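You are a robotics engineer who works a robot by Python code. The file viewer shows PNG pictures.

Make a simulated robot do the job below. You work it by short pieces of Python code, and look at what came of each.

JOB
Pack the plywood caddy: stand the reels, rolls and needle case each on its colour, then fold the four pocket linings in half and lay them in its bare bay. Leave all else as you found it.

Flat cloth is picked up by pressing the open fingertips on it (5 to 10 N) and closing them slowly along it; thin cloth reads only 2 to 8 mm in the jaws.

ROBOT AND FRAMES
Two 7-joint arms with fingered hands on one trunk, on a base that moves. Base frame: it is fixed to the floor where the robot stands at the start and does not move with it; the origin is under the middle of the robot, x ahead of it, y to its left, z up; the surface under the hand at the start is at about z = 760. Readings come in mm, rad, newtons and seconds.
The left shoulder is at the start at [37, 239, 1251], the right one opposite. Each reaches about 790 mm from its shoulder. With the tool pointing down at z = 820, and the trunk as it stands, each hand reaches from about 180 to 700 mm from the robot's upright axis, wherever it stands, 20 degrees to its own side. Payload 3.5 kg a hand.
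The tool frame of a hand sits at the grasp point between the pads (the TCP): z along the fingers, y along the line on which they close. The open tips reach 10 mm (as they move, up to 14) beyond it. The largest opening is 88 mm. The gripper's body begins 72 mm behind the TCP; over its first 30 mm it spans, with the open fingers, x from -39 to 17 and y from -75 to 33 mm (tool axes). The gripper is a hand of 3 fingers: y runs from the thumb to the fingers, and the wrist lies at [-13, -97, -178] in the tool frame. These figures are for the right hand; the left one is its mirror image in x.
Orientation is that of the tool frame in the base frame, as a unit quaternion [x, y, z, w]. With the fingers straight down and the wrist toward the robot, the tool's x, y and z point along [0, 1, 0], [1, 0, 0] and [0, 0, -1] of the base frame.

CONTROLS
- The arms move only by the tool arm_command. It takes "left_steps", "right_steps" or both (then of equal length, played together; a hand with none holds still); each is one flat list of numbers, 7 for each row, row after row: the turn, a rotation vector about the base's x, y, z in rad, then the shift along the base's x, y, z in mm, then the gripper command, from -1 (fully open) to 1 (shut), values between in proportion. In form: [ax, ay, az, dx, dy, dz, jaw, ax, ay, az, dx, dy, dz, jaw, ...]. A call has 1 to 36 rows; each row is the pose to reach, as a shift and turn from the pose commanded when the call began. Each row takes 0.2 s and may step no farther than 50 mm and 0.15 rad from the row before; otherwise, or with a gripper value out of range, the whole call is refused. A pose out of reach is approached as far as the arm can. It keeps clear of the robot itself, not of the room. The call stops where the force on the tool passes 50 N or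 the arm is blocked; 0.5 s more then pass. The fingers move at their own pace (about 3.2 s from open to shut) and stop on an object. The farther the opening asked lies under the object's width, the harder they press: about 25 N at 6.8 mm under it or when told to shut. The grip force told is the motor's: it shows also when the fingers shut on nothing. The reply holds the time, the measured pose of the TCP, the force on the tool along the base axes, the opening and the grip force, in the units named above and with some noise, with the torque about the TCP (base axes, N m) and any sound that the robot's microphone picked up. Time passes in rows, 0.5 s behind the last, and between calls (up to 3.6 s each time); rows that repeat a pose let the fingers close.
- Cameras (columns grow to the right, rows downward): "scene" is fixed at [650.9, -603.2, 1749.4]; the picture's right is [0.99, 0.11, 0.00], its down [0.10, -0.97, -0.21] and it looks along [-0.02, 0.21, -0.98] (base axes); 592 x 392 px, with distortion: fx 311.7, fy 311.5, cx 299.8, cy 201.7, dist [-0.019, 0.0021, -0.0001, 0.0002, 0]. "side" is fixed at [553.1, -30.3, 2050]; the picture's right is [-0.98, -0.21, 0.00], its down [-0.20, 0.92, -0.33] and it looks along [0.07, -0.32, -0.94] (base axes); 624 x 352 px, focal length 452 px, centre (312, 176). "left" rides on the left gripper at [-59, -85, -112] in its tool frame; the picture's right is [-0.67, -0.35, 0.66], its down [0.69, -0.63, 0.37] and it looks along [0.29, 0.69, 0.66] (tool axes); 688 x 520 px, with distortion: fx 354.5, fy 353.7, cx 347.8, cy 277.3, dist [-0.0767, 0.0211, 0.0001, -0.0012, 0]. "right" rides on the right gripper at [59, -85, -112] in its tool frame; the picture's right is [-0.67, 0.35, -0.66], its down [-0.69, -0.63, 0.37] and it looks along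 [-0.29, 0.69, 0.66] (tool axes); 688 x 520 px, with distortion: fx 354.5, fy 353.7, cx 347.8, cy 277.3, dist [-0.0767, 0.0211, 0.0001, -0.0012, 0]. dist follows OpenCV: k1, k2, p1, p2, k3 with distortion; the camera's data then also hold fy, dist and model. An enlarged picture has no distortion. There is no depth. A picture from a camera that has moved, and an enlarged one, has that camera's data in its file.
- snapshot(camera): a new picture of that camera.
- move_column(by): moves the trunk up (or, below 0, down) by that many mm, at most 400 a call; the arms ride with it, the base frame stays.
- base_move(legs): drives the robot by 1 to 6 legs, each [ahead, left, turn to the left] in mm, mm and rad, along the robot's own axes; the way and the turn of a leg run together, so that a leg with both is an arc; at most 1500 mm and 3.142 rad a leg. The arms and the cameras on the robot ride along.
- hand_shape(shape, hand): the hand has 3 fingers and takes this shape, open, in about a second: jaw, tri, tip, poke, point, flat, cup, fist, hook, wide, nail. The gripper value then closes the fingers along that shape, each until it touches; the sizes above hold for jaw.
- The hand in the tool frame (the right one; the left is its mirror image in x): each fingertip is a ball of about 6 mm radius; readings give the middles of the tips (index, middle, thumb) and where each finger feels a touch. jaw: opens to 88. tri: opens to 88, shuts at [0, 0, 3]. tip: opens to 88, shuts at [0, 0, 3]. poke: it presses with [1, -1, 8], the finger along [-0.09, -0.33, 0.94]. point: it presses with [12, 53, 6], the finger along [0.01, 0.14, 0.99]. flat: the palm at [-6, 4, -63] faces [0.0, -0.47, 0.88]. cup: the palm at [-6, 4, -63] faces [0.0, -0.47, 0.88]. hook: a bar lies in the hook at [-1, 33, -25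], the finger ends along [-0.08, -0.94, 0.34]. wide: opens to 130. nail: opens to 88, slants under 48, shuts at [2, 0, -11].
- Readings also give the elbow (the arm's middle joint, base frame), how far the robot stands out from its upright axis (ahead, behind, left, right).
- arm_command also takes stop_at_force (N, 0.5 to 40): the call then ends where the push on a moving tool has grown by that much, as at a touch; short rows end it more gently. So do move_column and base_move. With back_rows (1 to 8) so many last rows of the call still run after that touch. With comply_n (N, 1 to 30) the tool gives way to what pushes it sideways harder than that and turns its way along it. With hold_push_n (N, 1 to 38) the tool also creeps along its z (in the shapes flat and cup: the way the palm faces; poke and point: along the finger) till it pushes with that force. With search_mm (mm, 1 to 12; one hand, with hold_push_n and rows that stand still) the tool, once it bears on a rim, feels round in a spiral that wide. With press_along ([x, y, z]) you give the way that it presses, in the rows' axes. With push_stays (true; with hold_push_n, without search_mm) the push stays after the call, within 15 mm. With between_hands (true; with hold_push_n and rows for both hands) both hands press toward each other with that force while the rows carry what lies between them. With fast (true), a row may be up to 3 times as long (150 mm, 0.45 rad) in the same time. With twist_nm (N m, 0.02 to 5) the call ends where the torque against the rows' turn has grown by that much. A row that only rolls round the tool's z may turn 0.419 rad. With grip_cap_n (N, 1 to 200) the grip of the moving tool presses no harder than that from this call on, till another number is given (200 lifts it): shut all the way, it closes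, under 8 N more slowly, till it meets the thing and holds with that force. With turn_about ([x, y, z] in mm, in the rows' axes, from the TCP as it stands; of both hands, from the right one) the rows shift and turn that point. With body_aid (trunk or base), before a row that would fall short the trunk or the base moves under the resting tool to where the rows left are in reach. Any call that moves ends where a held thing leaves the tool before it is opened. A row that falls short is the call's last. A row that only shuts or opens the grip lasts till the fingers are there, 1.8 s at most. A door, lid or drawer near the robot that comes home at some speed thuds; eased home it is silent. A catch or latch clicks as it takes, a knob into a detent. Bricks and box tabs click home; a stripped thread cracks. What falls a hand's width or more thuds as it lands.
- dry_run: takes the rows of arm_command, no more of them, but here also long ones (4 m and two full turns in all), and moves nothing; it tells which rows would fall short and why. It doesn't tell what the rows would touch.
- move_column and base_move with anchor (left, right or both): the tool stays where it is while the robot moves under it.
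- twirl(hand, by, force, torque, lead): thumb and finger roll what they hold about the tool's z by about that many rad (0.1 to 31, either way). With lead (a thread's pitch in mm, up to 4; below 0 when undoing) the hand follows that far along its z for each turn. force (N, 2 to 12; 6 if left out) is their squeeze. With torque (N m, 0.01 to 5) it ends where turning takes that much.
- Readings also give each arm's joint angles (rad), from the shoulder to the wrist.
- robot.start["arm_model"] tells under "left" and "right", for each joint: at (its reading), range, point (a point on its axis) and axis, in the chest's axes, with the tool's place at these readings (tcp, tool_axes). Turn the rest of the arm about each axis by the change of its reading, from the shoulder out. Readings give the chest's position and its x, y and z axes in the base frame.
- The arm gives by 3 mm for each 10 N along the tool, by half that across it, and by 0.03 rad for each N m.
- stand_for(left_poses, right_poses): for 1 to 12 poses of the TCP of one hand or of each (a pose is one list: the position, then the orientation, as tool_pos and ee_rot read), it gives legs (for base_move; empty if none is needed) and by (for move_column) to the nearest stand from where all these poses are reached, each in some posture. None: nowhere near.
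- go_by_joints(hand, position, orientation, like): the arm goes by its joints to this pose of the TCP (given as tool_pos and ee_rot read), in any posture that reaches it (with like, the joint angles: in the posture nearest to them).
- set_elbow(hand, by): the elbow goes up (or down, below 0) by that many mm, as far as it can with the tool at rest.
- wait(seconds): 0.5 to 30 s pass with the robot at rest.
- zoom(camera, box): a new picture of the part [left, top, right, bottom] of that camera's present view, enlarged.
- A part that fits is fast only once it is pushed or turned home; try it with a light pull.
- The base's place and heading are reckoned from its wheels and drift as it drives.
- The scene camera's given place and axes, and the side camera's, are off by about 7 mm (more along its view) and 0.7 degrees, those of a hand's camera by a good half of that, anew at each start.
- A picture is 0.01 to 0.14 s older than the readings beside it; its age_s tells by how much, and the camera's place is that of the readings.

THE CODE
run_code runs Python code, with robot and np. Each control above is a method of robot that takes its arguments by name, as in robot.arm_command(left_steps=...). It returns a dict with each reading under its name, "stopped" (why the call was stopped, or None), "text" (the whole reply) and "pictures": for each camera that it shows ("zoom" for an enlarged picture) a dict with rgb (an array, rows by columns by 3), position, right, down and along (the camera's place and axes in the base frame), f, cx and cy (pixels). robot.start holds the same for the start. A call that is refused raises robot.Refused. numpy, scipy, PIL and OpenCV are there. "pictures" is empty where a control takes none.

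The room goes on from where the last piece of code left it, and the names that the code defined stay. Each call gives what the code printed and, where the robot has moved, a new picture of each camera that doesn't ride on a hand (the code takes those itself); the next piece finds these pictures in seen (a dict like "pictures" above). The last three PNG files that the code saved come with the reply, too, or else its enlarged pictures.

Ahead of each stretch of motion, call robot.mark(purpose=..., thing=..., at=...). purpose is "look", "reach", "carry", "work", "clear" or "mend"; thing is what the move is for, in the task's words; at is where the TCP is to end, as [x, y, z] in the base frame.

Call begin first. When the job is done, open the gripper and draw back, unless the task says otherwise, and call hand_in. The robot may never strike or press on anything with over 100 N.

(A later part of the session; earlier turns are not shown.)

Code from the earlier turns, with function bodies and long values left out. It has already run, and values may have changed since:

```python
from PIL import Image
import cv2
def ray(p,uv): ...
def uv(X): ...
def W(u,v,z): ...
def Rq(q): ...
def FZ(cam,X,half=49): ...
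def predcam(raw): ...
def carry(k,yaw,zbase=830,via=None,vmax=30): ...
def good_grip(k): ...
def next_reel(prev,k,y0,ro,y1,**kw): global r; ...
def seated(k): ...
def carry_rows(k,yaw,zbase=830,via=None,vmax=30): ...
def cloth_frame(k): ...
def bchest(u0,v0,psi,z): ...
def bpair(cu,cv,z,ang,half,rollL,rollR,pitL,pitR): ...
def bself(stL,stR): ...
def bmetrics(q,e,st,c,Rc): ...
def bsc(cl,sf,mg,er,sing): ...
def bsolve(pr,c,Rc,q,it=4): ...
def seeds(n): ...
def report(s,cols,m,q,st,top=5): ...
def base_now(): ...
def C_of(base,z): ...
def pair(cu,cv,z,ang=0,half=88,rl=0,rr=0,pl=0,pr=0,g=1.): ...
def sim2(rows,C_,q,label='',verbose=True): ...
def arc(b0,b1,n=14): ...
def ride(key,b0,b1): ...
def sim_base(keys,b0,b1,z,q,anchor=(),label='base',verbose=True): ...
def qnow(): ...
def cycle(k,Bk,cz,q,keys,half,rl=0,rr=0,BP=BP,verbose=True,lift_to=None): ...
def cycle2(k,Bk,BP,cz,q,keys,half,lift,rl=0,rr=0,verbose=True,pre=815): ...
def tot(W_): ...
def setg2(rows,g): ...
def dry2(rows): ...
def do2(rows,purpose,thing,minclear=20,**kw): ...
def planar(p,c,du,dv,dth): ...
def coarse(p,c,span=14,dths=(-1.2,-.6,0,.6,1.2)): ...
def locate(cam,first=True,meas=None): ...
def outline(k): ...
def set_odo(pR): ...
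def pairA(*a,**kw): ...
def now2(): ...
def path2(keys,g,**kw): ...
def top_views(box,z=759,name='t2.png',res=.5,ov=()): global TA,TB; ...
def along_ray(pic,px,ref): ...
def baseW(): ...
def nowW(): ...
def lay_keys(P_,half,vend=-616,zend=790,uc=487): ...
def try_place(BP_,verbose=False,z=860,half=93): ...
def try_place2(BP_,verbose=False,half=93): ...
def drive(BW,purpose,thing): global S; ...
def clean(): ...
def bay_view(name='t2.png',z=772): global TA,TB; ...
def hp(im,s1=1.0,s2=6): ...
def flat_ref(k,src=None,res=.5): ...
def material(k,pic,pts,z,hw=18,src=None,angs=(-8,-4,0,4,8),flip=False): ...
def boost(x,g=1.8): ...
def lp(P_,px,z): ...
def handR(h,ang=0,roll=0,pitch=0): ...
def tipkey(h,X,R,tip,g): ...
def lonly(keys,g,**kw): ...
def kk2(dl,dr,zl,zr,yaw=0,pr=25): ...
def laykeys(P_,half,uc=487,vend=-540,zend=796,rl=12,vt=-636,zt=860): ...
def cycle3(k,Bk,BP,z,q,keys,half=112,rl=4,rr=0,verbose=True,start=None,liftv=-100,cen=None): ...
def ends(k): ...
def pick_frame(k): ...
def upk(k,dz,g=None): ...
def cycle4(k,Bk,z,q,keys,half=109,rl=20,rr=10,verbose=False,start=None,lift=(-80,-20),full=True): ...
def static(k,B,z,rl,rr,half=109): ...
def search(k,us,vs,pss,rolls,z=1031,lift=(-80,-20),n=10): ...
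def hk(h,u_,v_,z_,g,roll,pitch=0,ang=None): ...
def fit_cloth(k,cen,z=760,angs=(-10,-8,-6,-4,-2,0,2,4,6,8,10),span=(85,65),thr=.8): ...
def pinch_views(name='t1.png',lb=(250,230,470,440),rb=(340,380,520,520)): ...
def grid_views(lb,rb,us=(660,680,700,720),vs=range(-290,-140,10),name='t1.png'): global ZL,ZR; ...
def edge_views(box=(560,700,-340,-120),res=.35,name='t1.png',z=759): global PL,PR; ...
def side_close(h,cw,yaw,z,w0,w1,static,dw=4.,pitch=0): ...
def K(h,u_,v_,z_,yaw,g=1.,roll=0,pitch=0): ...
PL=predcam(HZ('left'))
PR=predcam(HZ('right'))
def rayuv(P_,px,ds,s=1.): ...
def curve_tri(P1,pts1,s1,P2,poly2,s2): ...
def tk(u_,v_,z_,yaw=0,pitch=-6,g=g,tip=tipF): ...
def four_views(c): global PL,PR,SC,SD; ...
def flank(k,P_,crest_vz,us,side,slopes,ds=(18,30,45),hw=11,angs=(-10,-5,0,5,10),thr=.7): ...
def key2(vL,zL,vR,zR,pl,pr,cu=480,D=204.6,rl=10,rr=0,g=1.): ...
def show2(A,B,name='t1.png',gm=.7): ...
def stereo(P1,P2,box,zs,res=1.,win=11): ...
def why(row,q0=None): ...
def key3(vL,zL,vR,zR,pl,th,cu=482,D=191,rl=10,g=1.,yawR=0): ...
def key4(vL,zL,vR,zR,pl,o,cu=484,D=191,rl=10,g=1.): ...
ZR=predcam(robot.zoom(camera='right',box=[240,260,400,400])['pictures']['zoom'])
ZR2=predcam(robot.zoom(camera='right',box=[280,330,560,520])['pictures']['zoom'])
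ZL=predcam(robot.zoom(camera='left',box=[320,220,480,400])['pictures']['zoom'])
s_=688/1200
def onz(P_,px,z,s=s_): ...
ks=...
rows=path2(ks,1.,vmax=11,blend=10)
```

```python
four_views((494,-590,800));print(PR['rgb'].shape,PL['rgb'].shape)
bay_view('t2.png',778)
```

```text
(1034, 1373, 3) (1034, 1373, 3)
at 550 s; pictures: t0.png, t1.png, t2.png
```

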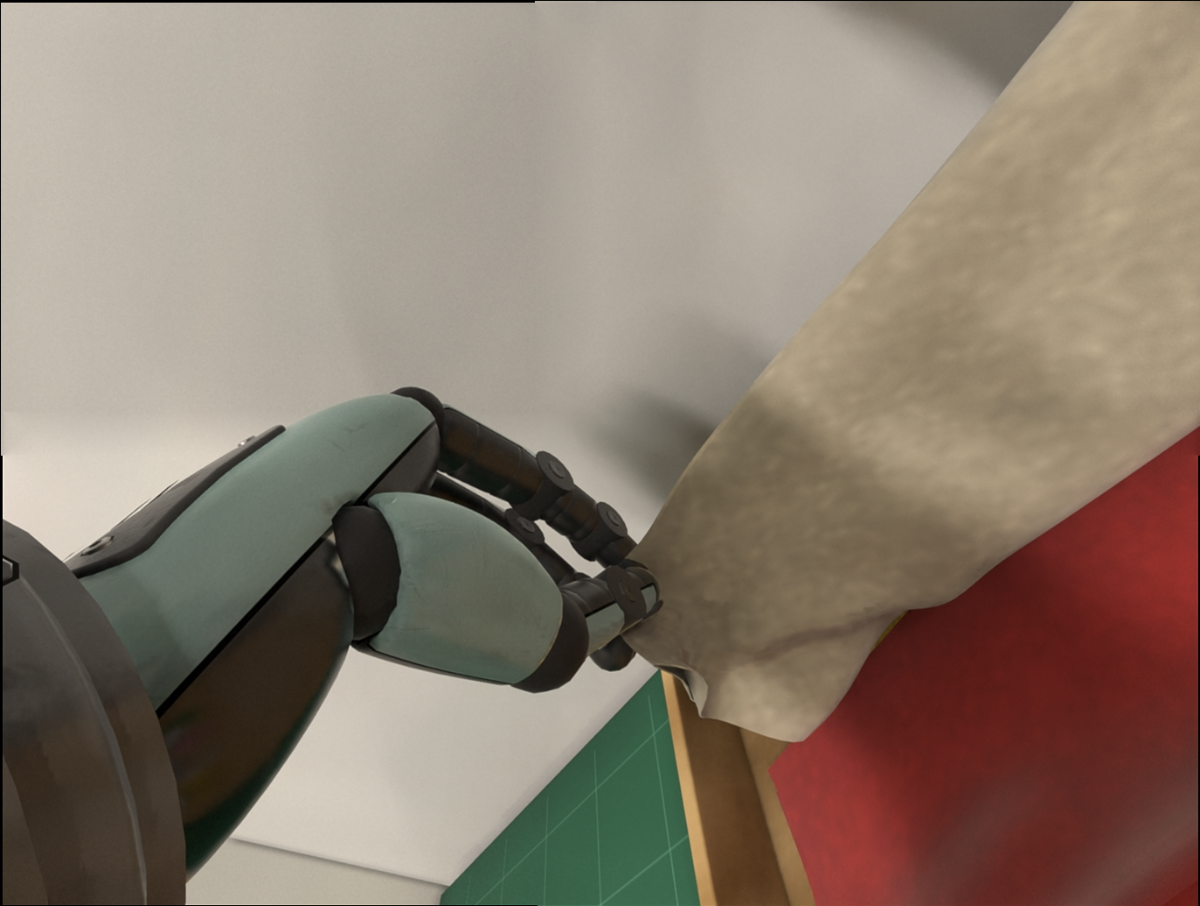

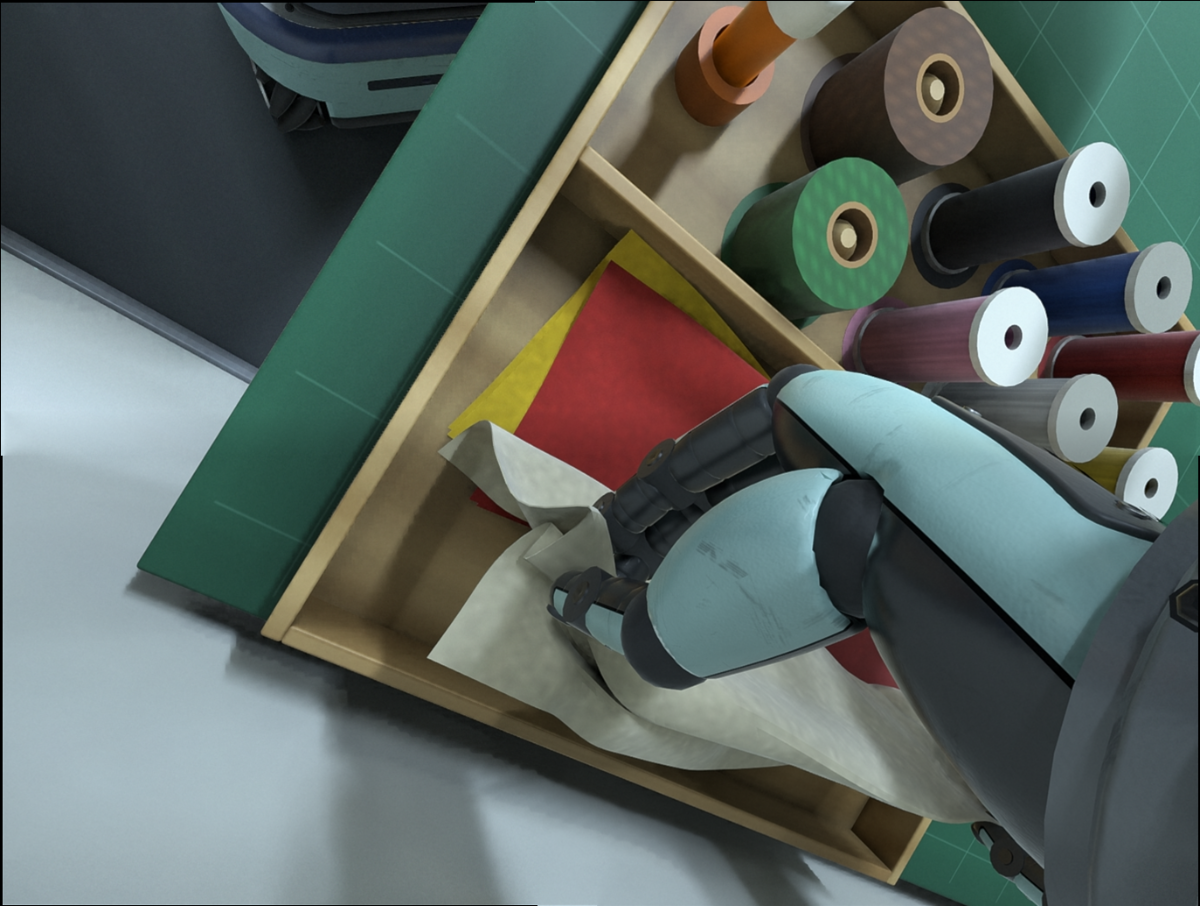

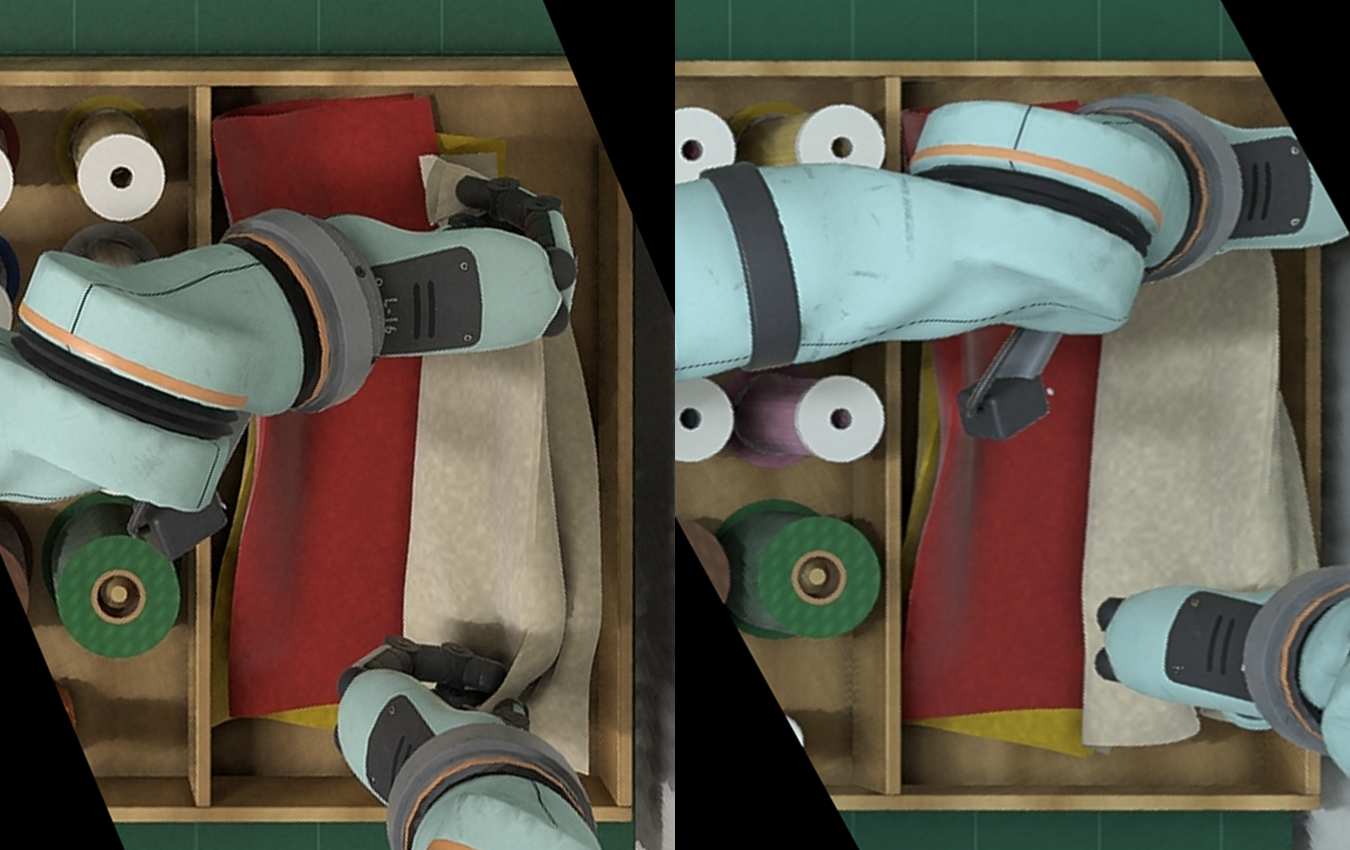

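```python
s_=1373/1200
for nm,px in(('bot near',(440,452)),('top near',(428,657)),('red',(471,499)),('yellow',(447,432))):
    print(nm,[onz(PR,px,z,s_).tolist() for z in(770,778,790,810)])
ks=[key4(-596,830,-596,821,16,(-16,4,34),cu=494,D=189),key4(-585,812,-582,809,10,(-17,5,27),cu=494,D=189),key4(-575,800,-571,801,6,(-18,6,21),cu=494,D=189)]
rows=path2(ks,1.,vmax=11,blend=10)
r=do2(rows,'carry','beige pocket lining',minclear=3)
four_views((494,-580,790));bay_view('t2.png',776)
```

```text
bot near [[356.0, -600.0, 770.0], [355.0, -600.0, 778.0], [354.0, -599.0, 790.0], [352.0, -597.0, 810.0]]
top near [[389.0, -666.0, 770.0], [387.0, -662.0, 778.0], [384.0, -658.0, 790.0], [379.0, -650.0, 810.0]]
red [[373.0, -609.0, 770.0], [371.0, -608.0, 778.0], [369.0, -607.0, 790.0], [366.0, -604.0, 810.0]]
yellow [[354.0, -593.0, 770.0], [353.0, -593.0, 778.0], [352.0, -592.0, 790.0], [351.0, -592.0, 810.0]]
carry    n 6 cl 33 self 68 mg 0.64 er 0.0 sg 1.33 v 0.04 L [1.44, 0.45, -0.67, 0.94, 1.3, -1.14, 0.01] [ 487. -198.  936.] R [1.44, 0.54, -0.75, 1.25, 1.99, -2.01, -0.53] [  94. -590.  943.]
t=551.7 stopped=None
 left tcp(uvz) [ 578.6 -589.4  800.7] cmd [ 578.1 -588.3  801.1] F(uvz) [-3.3 -1.1 -0.9] gap 0.0 grip 25.0 elbow [ 483.8 -194.9  937. ] q [1.436, 0.452, -0.66, 0.951, 1.295, -1.14, 0.009] tips [[-6.4, 8.6, 3.6], [8.3, -9.1, -0.5], [-5.4, -1.4, -0.3]]
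 right tcp(uvz) [ 389.4 -579.3  802. ] cmd [ 389.3 -578.9  802.1] F(uvz) [ 2.1 -0.8  0.3] gap 5.6 grip 25.1 elbow [  90.  -588.8  946. ] q [1.445, 0.539, -0.756, 1.255, 2.0, -2.005, -0.518] tips [[4.6, 9.2, 2.9], [-8.8, 6.4, 2.0], [2.1, -4.0, -0.4]]
  >> left joints allow a turn about the tool's z of: [0.349, -1.396]
  >> right joints allow a turn about the tool's z of: [3.316, -1.571]
at 552 s; pictures: scene, side, t0.png, t1.png, t2.png
```

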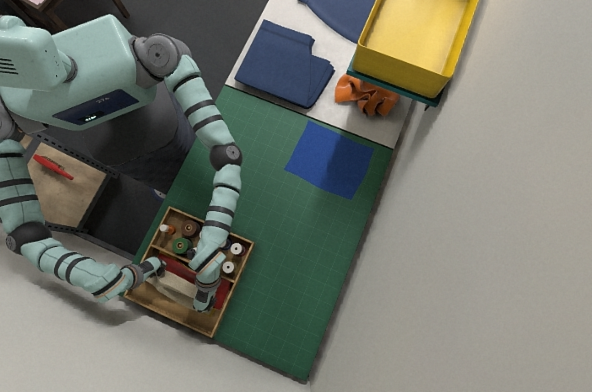

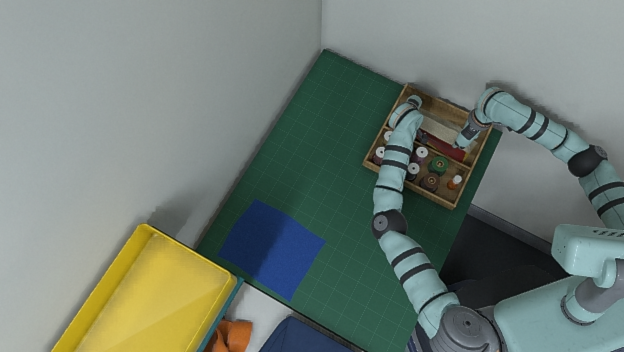

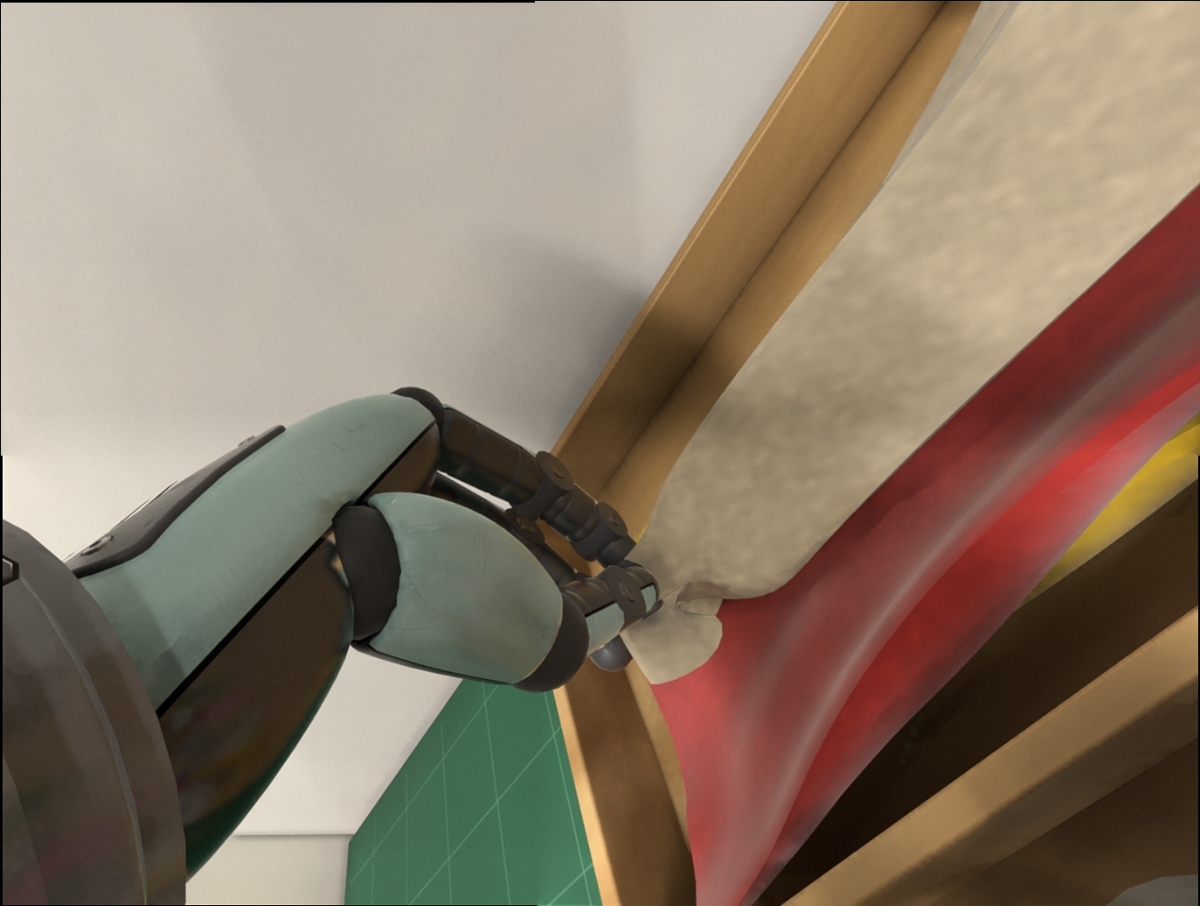

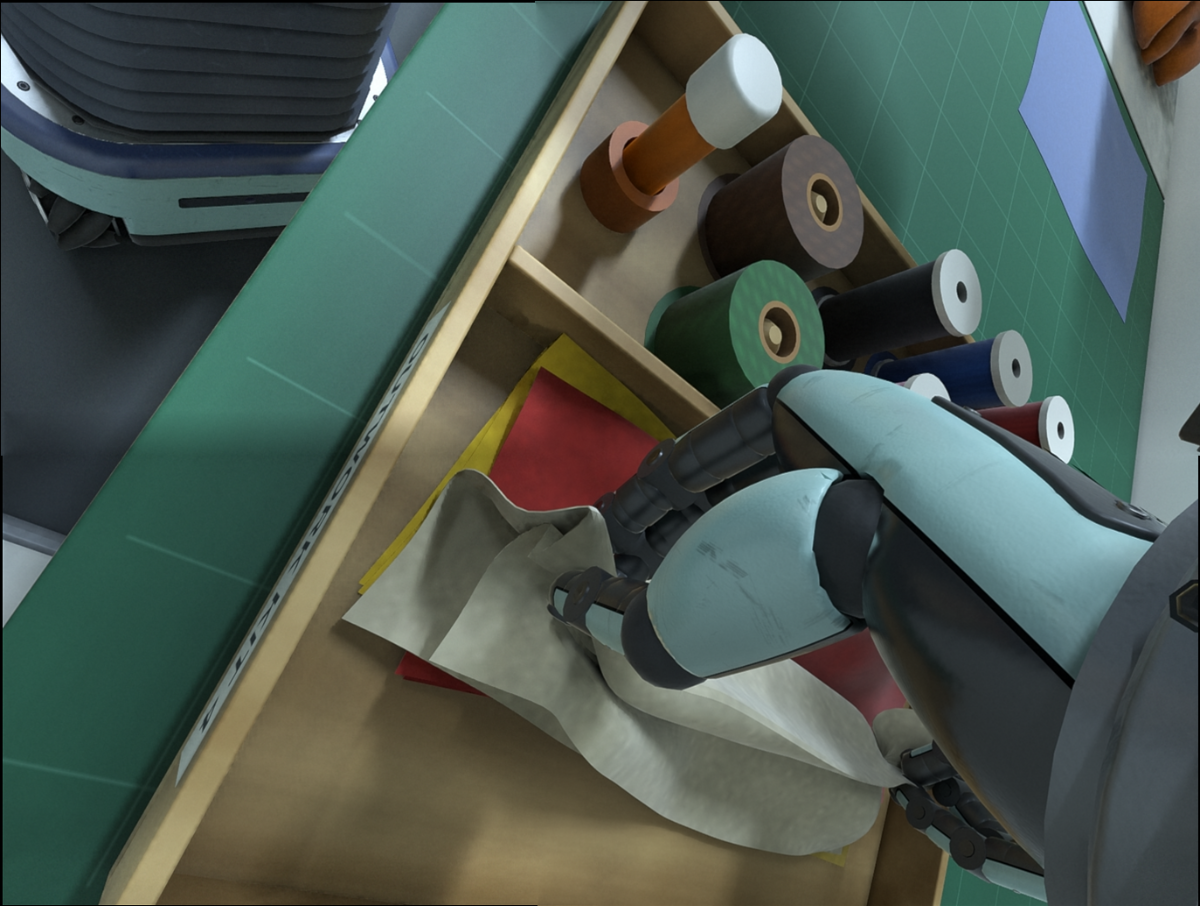

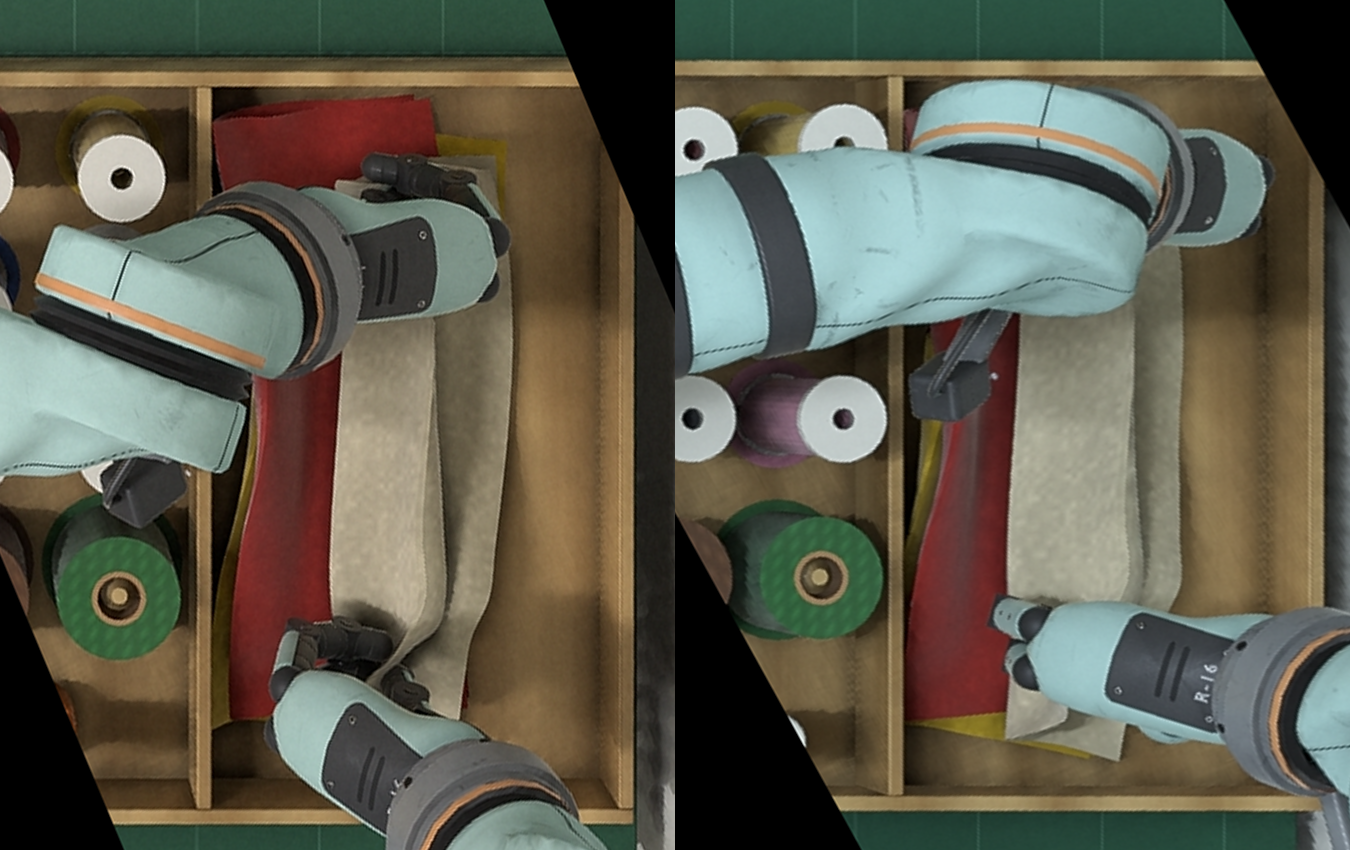

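```python
def enh(P_,n,f=1.5):
    im=P_['rgb'].copy();g=cv2.createCLAHE(2.5,(3,3));lab=cv2.cvtColor(im,cv2.COLOR_RGB2LAB);lab[...,0]=g.apply(lab[...,0]);im=cv2.cvtColor(lab,cv2.COLOR_LAB2RGB)
    Image.fromarray(cv2.resize(im,None,fx=f,fy=f,interpolation=cv2.INTER_CUBIC)).save(n)
ZR=predcam(robot.zoom(camera='right',box=[420,385,580,510])['pictures']['zoom']);enh(ZR,'t0.png')
ZL=predcam(robot.zoom(camera='left',box=[330,290,470,410])['pictures']['zoom']);enh(ZL,'t1.png')
SC=FZ('scene',W(590,-590,780),30);enh(SC,'t2.png')
for nm,px in(('bot near',(342,619)),('top near',(428,660))):
    print(nm,[onz(PR,px,z,s_).tolist() for z in(770,778,790)])
```

```text
bot near [[354.0, -601.0, 770.0], [352.0, -601.0, 778.0], [350.0, -600.0, 790.0]]
top near [[379.0, -603.0, 770.0], [376.0, -603.0, 778.0], [372.0, -602.0, 790.0]]
at 552 s; pictures: t0.png, t1.png, t2.png
```

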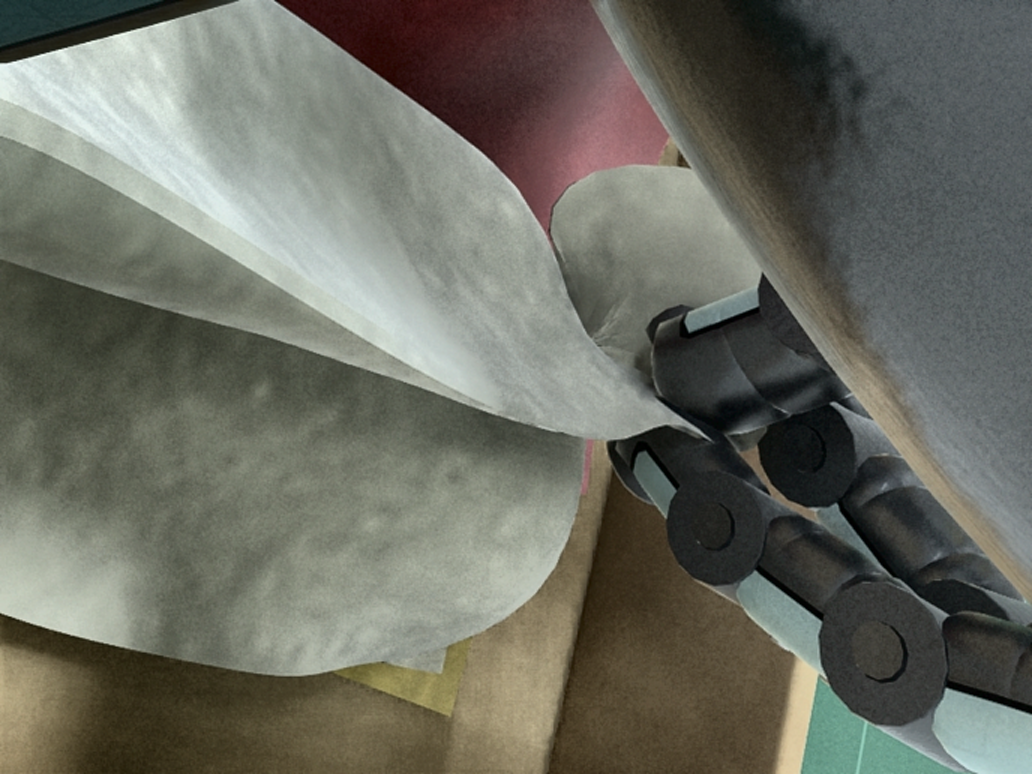

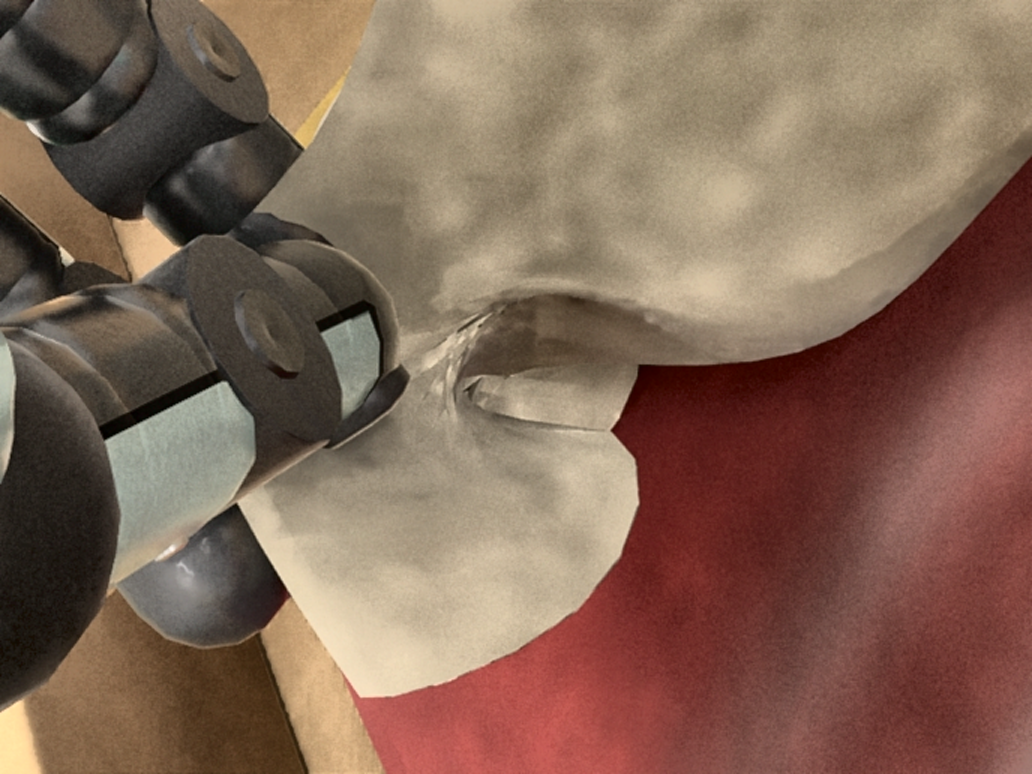

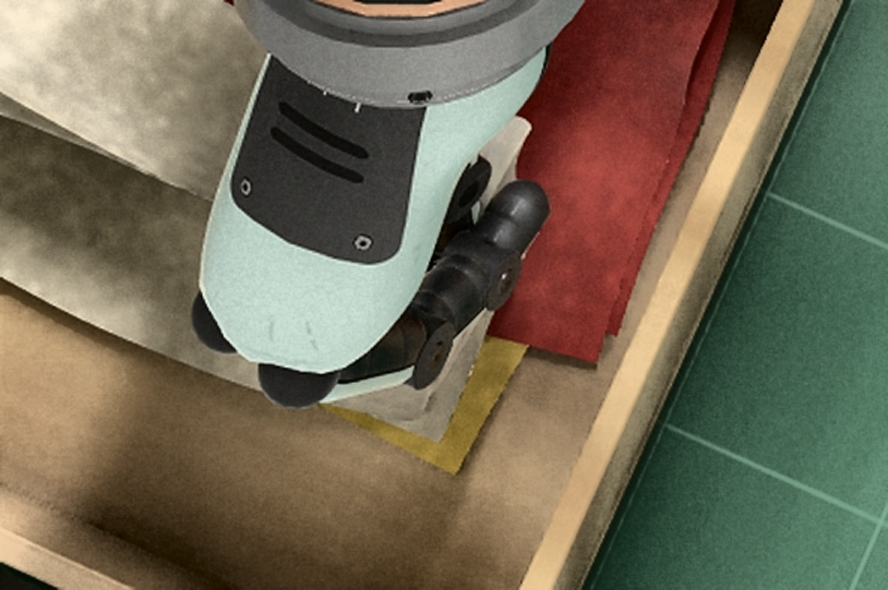

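```python
def key5(vL,zL,vR,zR,pl,o,uR=399,D=189,rl=10,g=1.):
    du=np.sqrt(D**2-(vL-vR)**2-(zL-zR)**2);return key4(vL,zL,vR,zR,pl,o,cu=uR+du/2,D=D,rl=rl,g=g)
ks=[key5(-588,828,-580,812,16,(-16,5,26),uR=400),key5(-606,851,-590,822,24,(-14,4,31),uR=402),key5(-620,852,-594,823,26,(-14,4,33),uR=402)]
rows=path2(ks,1.,vmax=11,blend=8)
r=do2(rows,'mend','beige pocket lining',minclear=3)
four_views((520,-600,800));bay_view('t2.png',776)
```

```text
mend     n 8 cl 35 self 75 mg 0.57 er 0.0 sg 1.33 v 0.11 L [1.43, 0.41, -0.52, 0.87, 1.46, -0.85, -0.42] [ 481. -202.  932.] R [1.55, 0.52, -0.85, 1.19, 1.99, -2.13, -0.5] [ 113. -586.  972.]
t=554.2 stopped=None
 left tcp(uvz) [ 575.5 -633.9  852.9] cmd [ 575.3 -633.2  853.1] F(uvz) [-0.7  0.3  0.3] gap 0.0 grip 24.7 elbow [ 479.  -199.6  933. ] q [1.422, 0.412, -0.511, 0.892, 1.443, -0.855, -0.405] tips [[-6.4, 8.6, 3.6], [8.3, -9.1, -0.5], [-5.4, -1.4, -0.3]]
 right tcp(uvz) [ 391.4 -602.2  823.4] cmd [ 391.1 -601.9  824.1] F(uvz) [ 0.6  2.2 -0.3] gap 5.6 grip 25.0 elbow [ 109.4 -584.1  975. ] q [1.559, 0.52, -0.853, 1.187, 1.991, -2.133, -0.494] tips [[4.6, 9.2, 2.9], [-8.8, 6.4, 2.0], [2.1, -4.0, -0.4]]
  >> left joints allow a turn about the tool's z of: [0.349, -1.571]
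  >> right joints allow a turn about the tool's z of: [3.491, -1.047]
at 554 s; pictures: scene, side, t0.png, t1.png, t2.png
```

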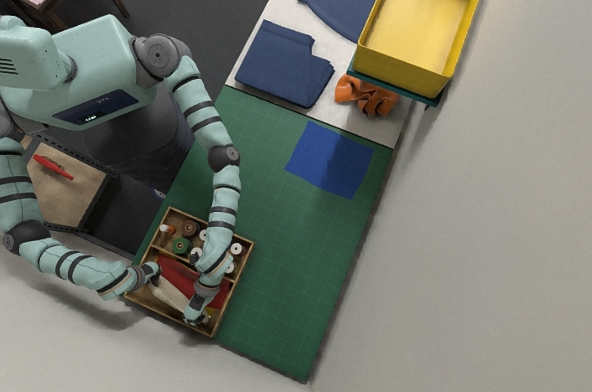

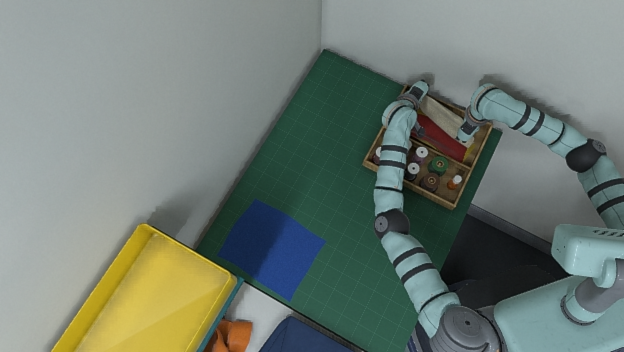

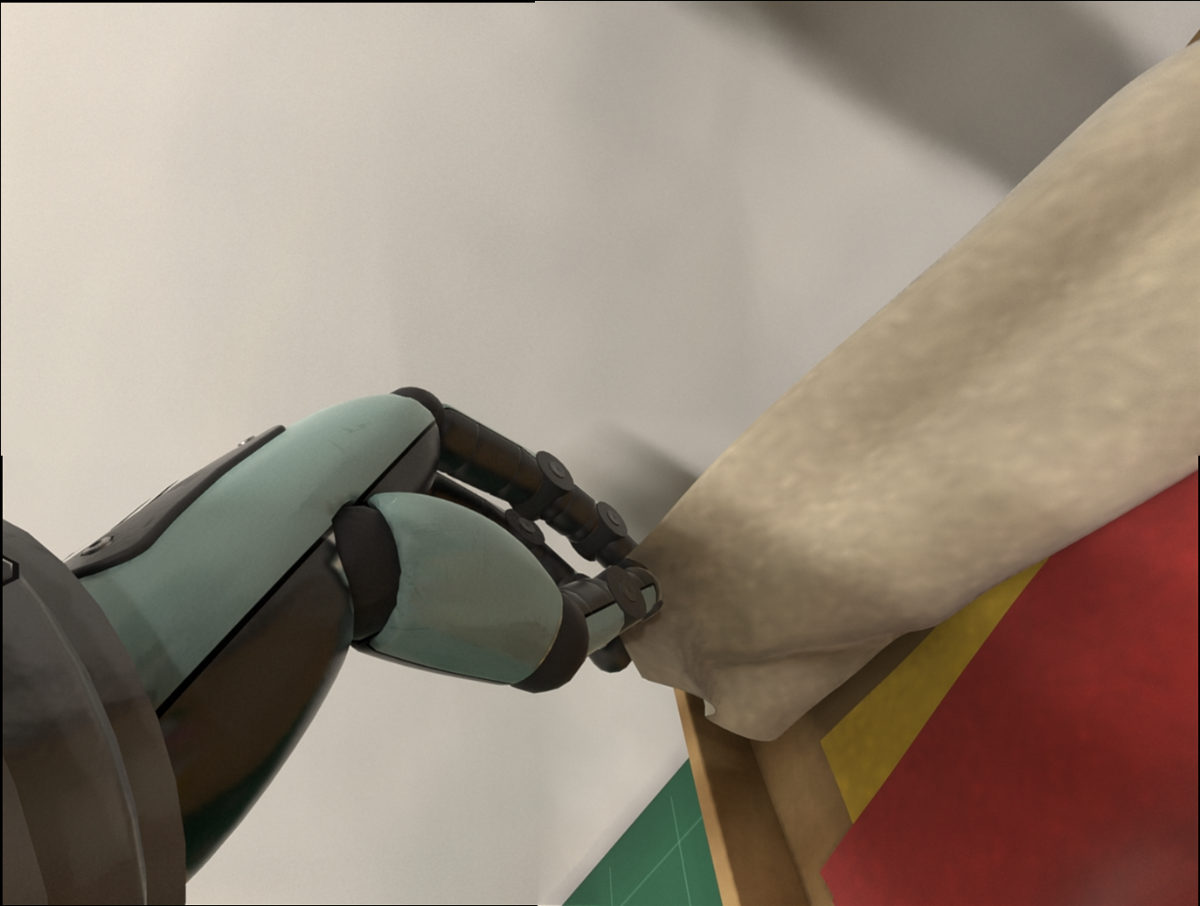

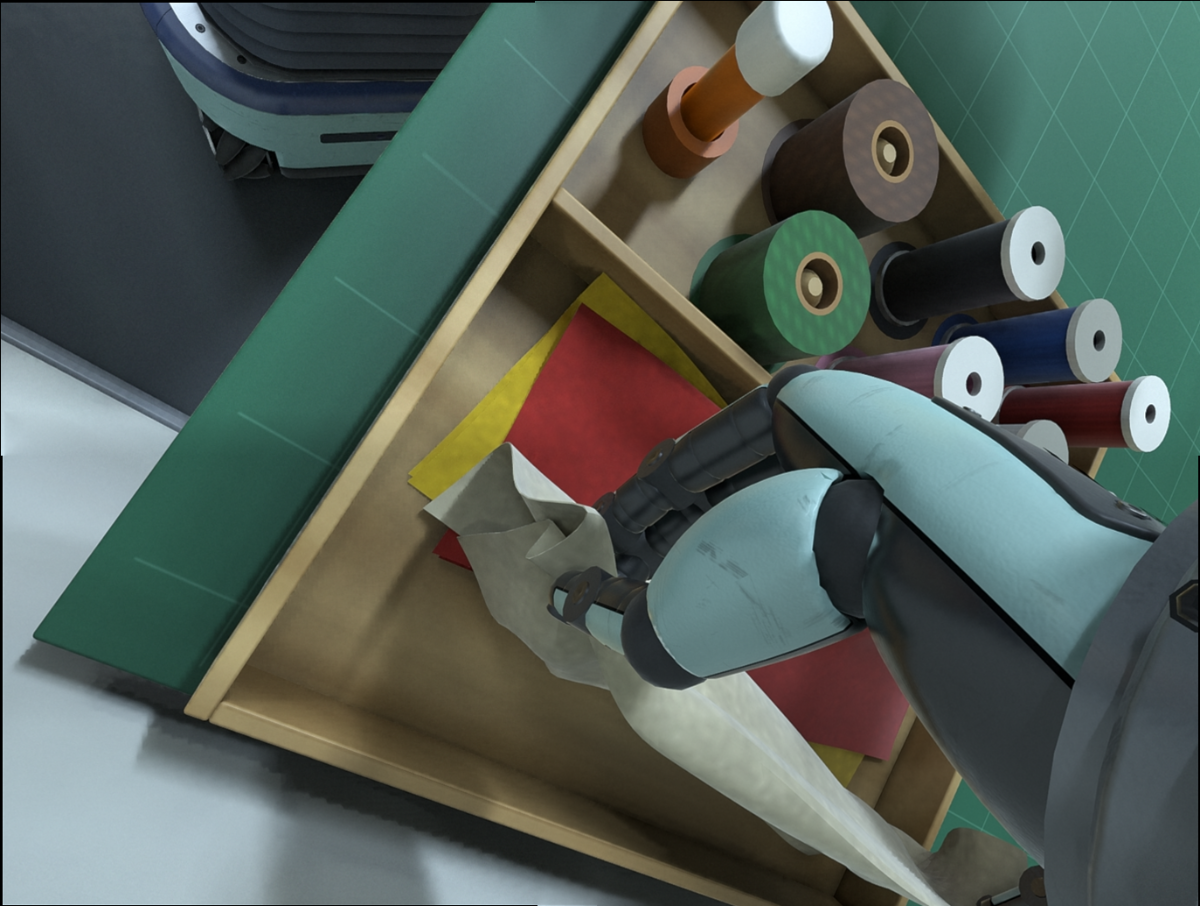

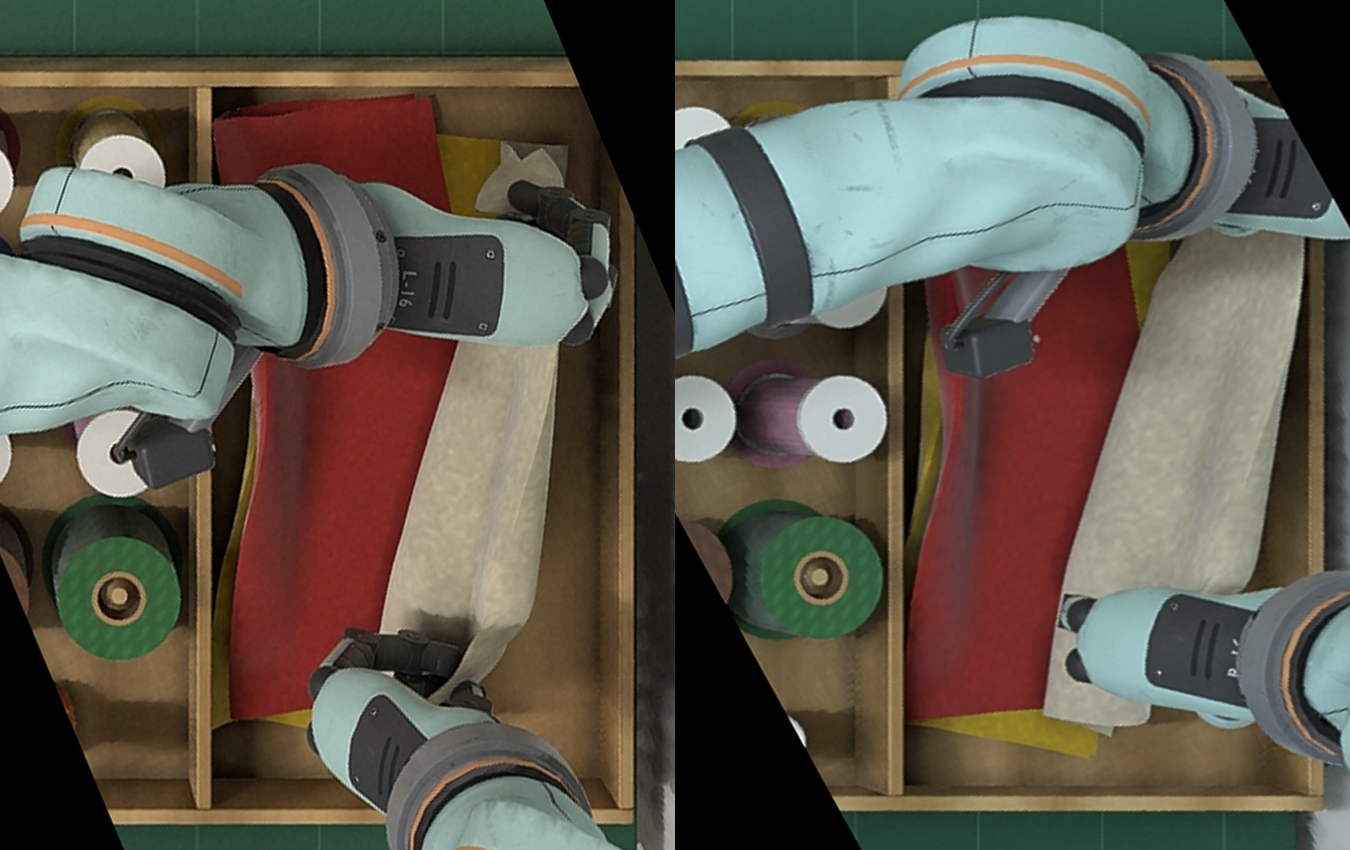

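```python
SC=FZ('scene',W(595,-625,790),26);enh(SC,'t0.png',1.7)
ZR=predcam(robot.zoom(camera='right',box=[225,240,400,410])['pictures']['zoom']);enh(ZR,'t1.png')
ZR2=predcam(robot.zoom(camera='right',box=[400,400,620,520])['pictures']['zoom']);enh(ZR2,'t2.png')
print(uv(SC['position']),uv(ZR['position']),SC['rgb'].shape,ZR['rgb'].shape,ZR2['rgb'].shape)
```

```text
[ 791.7 -386.3 1756.6] [ 334.7 -590.3  958.1] (393, 592, 3) (516, 688, 3) (516, 688, 3)
at 554 s; pictures: t0.png, t1.png, t2.png
```

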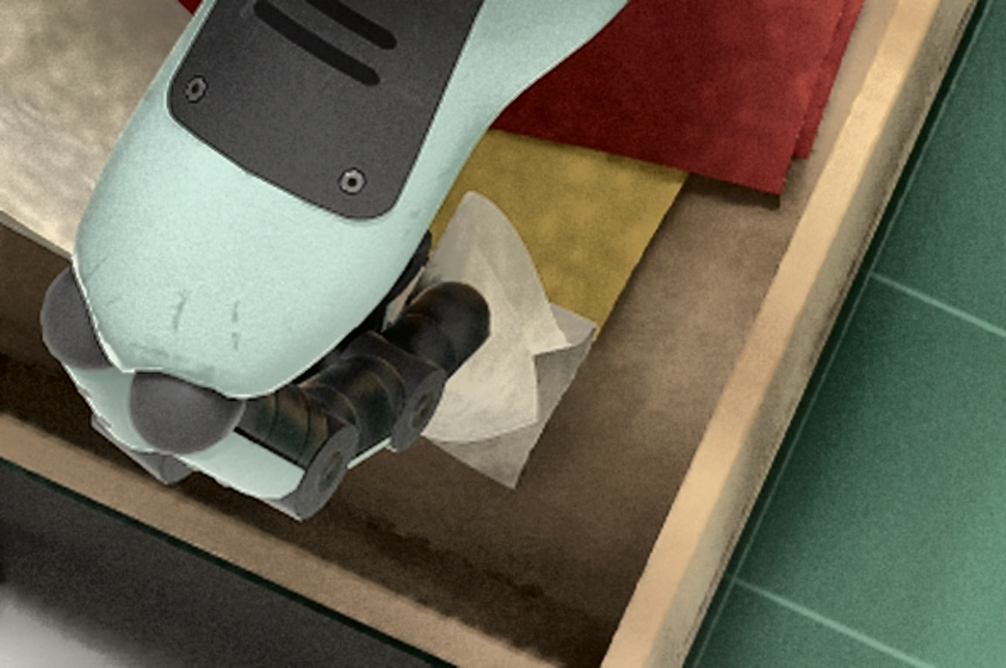

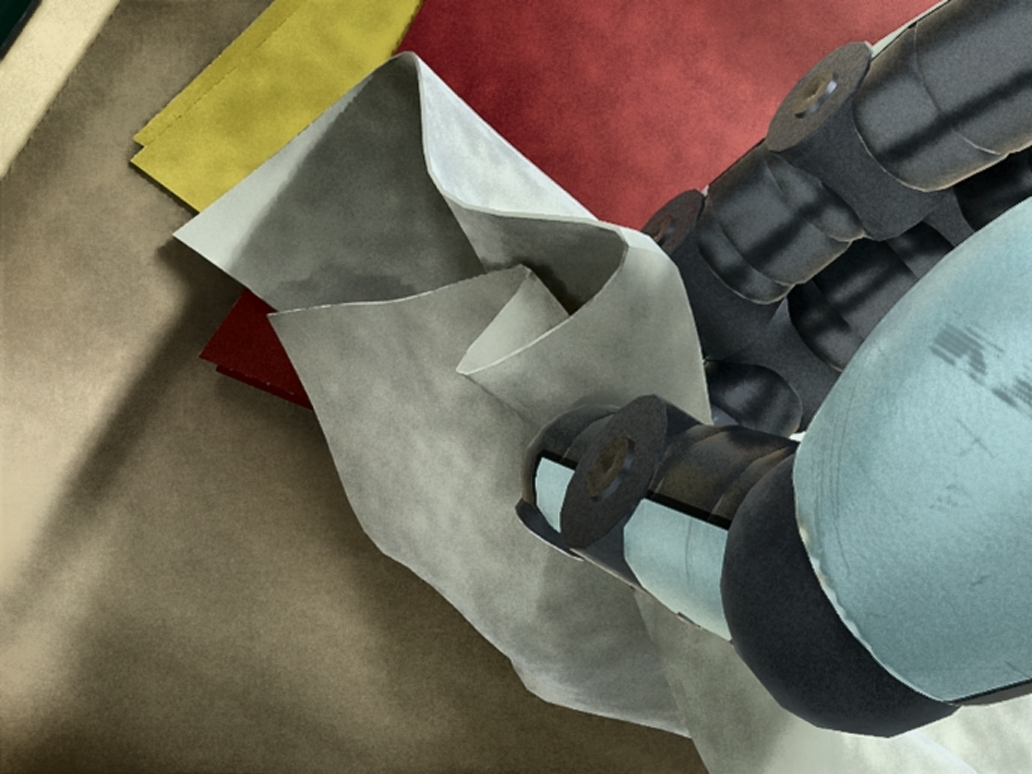

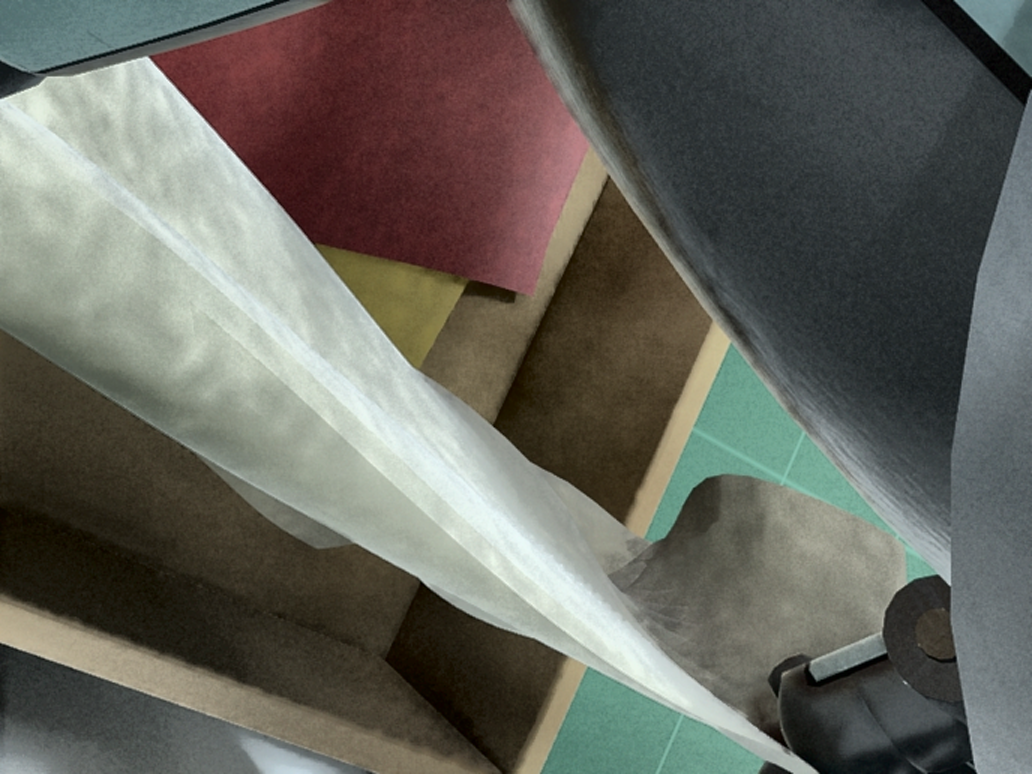

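```python
for nm,px in(('bot far',(513,487)),('top far?',(535,420))):
    print(nm,[onz(SC,px,z,1/1.7).tolist() for z in(768,790,810)])
for nm,px in(('bot near',(173,235)),('top near',(268,315))):
    print(nm,[onz(ZR,px,z,1/1.5).tolist() for z in(770,780,790)])
ks=[key5(-616,836,-586,817,24,(-15,5,30),uR=401),key5(-603,822,-576,809,17,(-16,5,25),uR=400),key5(-592,809,-569,803,11,(-17,6,22),uR=399),key5(-587,799,-566,801,8,(-18,6,20),uR=399)]
rows=path2(ks,1.,vmax=10,blend=8)
r=do2(rows,'carry','beige pocket lining',minclear=3)
four_views((494,-590,790));bay_view('t2.png',774)
```

```text
bot far [[600.0, -649.0, 768.0], [605.0, -643.0, 790.0], [608.0, -638.0, 810.0]]
top far? [[599.0, -639.0, 768.0], [603.0, -633.0, 790.0], [607.0, -628.0, 810.0]]
bot near [[363.0, -598.0, 770.0], [362.0, -598.0, 780.0], [360.0, -598.0, 790.0]]
top near [[377.0, -601.0, 770.0], [375.0, -601.0, 780.0], [373.0, -600.0, 790.0]]
carry    n 7 cl 35 self 77 mg 0.54 er 0.0 sg 1.33 v 0.06 L [1.46, 0.41, -0.64, 0.84, 1.38, -1.09, -0.2] [ 481. -208.  939.] R [1.43, 0.54, -0.75, 1.27, 2.01, -1.99, -0.52] [  92. -591.  942.]
t=556.0 stopped=None
 left tcp(uvz) [ 576.6 -600.8  800.1] cmd [ 576.1 -600.2  800.1] F(uvz) [-1.6  0.8 -0.5] gap 0.0 grip 25.2 elbow [ 477.5 -205.1  941. ] q [1.461, 0.415, -0.628, 0.846, 1.391, -1.096, -0.201] tips [[-6.4, 8.6, 3.6], [8.3, -9.1, -0.5], [-4.7, -0.3, -0.2]]
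 right tcp(uvz) [ 389.2 -573.9  801.9] cmd [ 388.9 -573.9  802.1] F(uvz) [ 1.8  0.  -0.1] gap 5.6 grip 25.2 elbow [  89.  -589.1  945. ] q [1.44, 0.543, -0.757, 1.267, 2.012, -1.995, -0.515] tips [[4.6, 9.2, 2.9], [-8.8, 6.4, 2.0], [2.1, -4.0, -0.4]]
  >> left joints allow a turn about the tool's z of: [0.349, -1.396]
  >> right joints allow a turn about the tool's z of: [3.316, -1.571]
at 556 s; pictures: scene, side, t0.png, t1.png, t2.png
```

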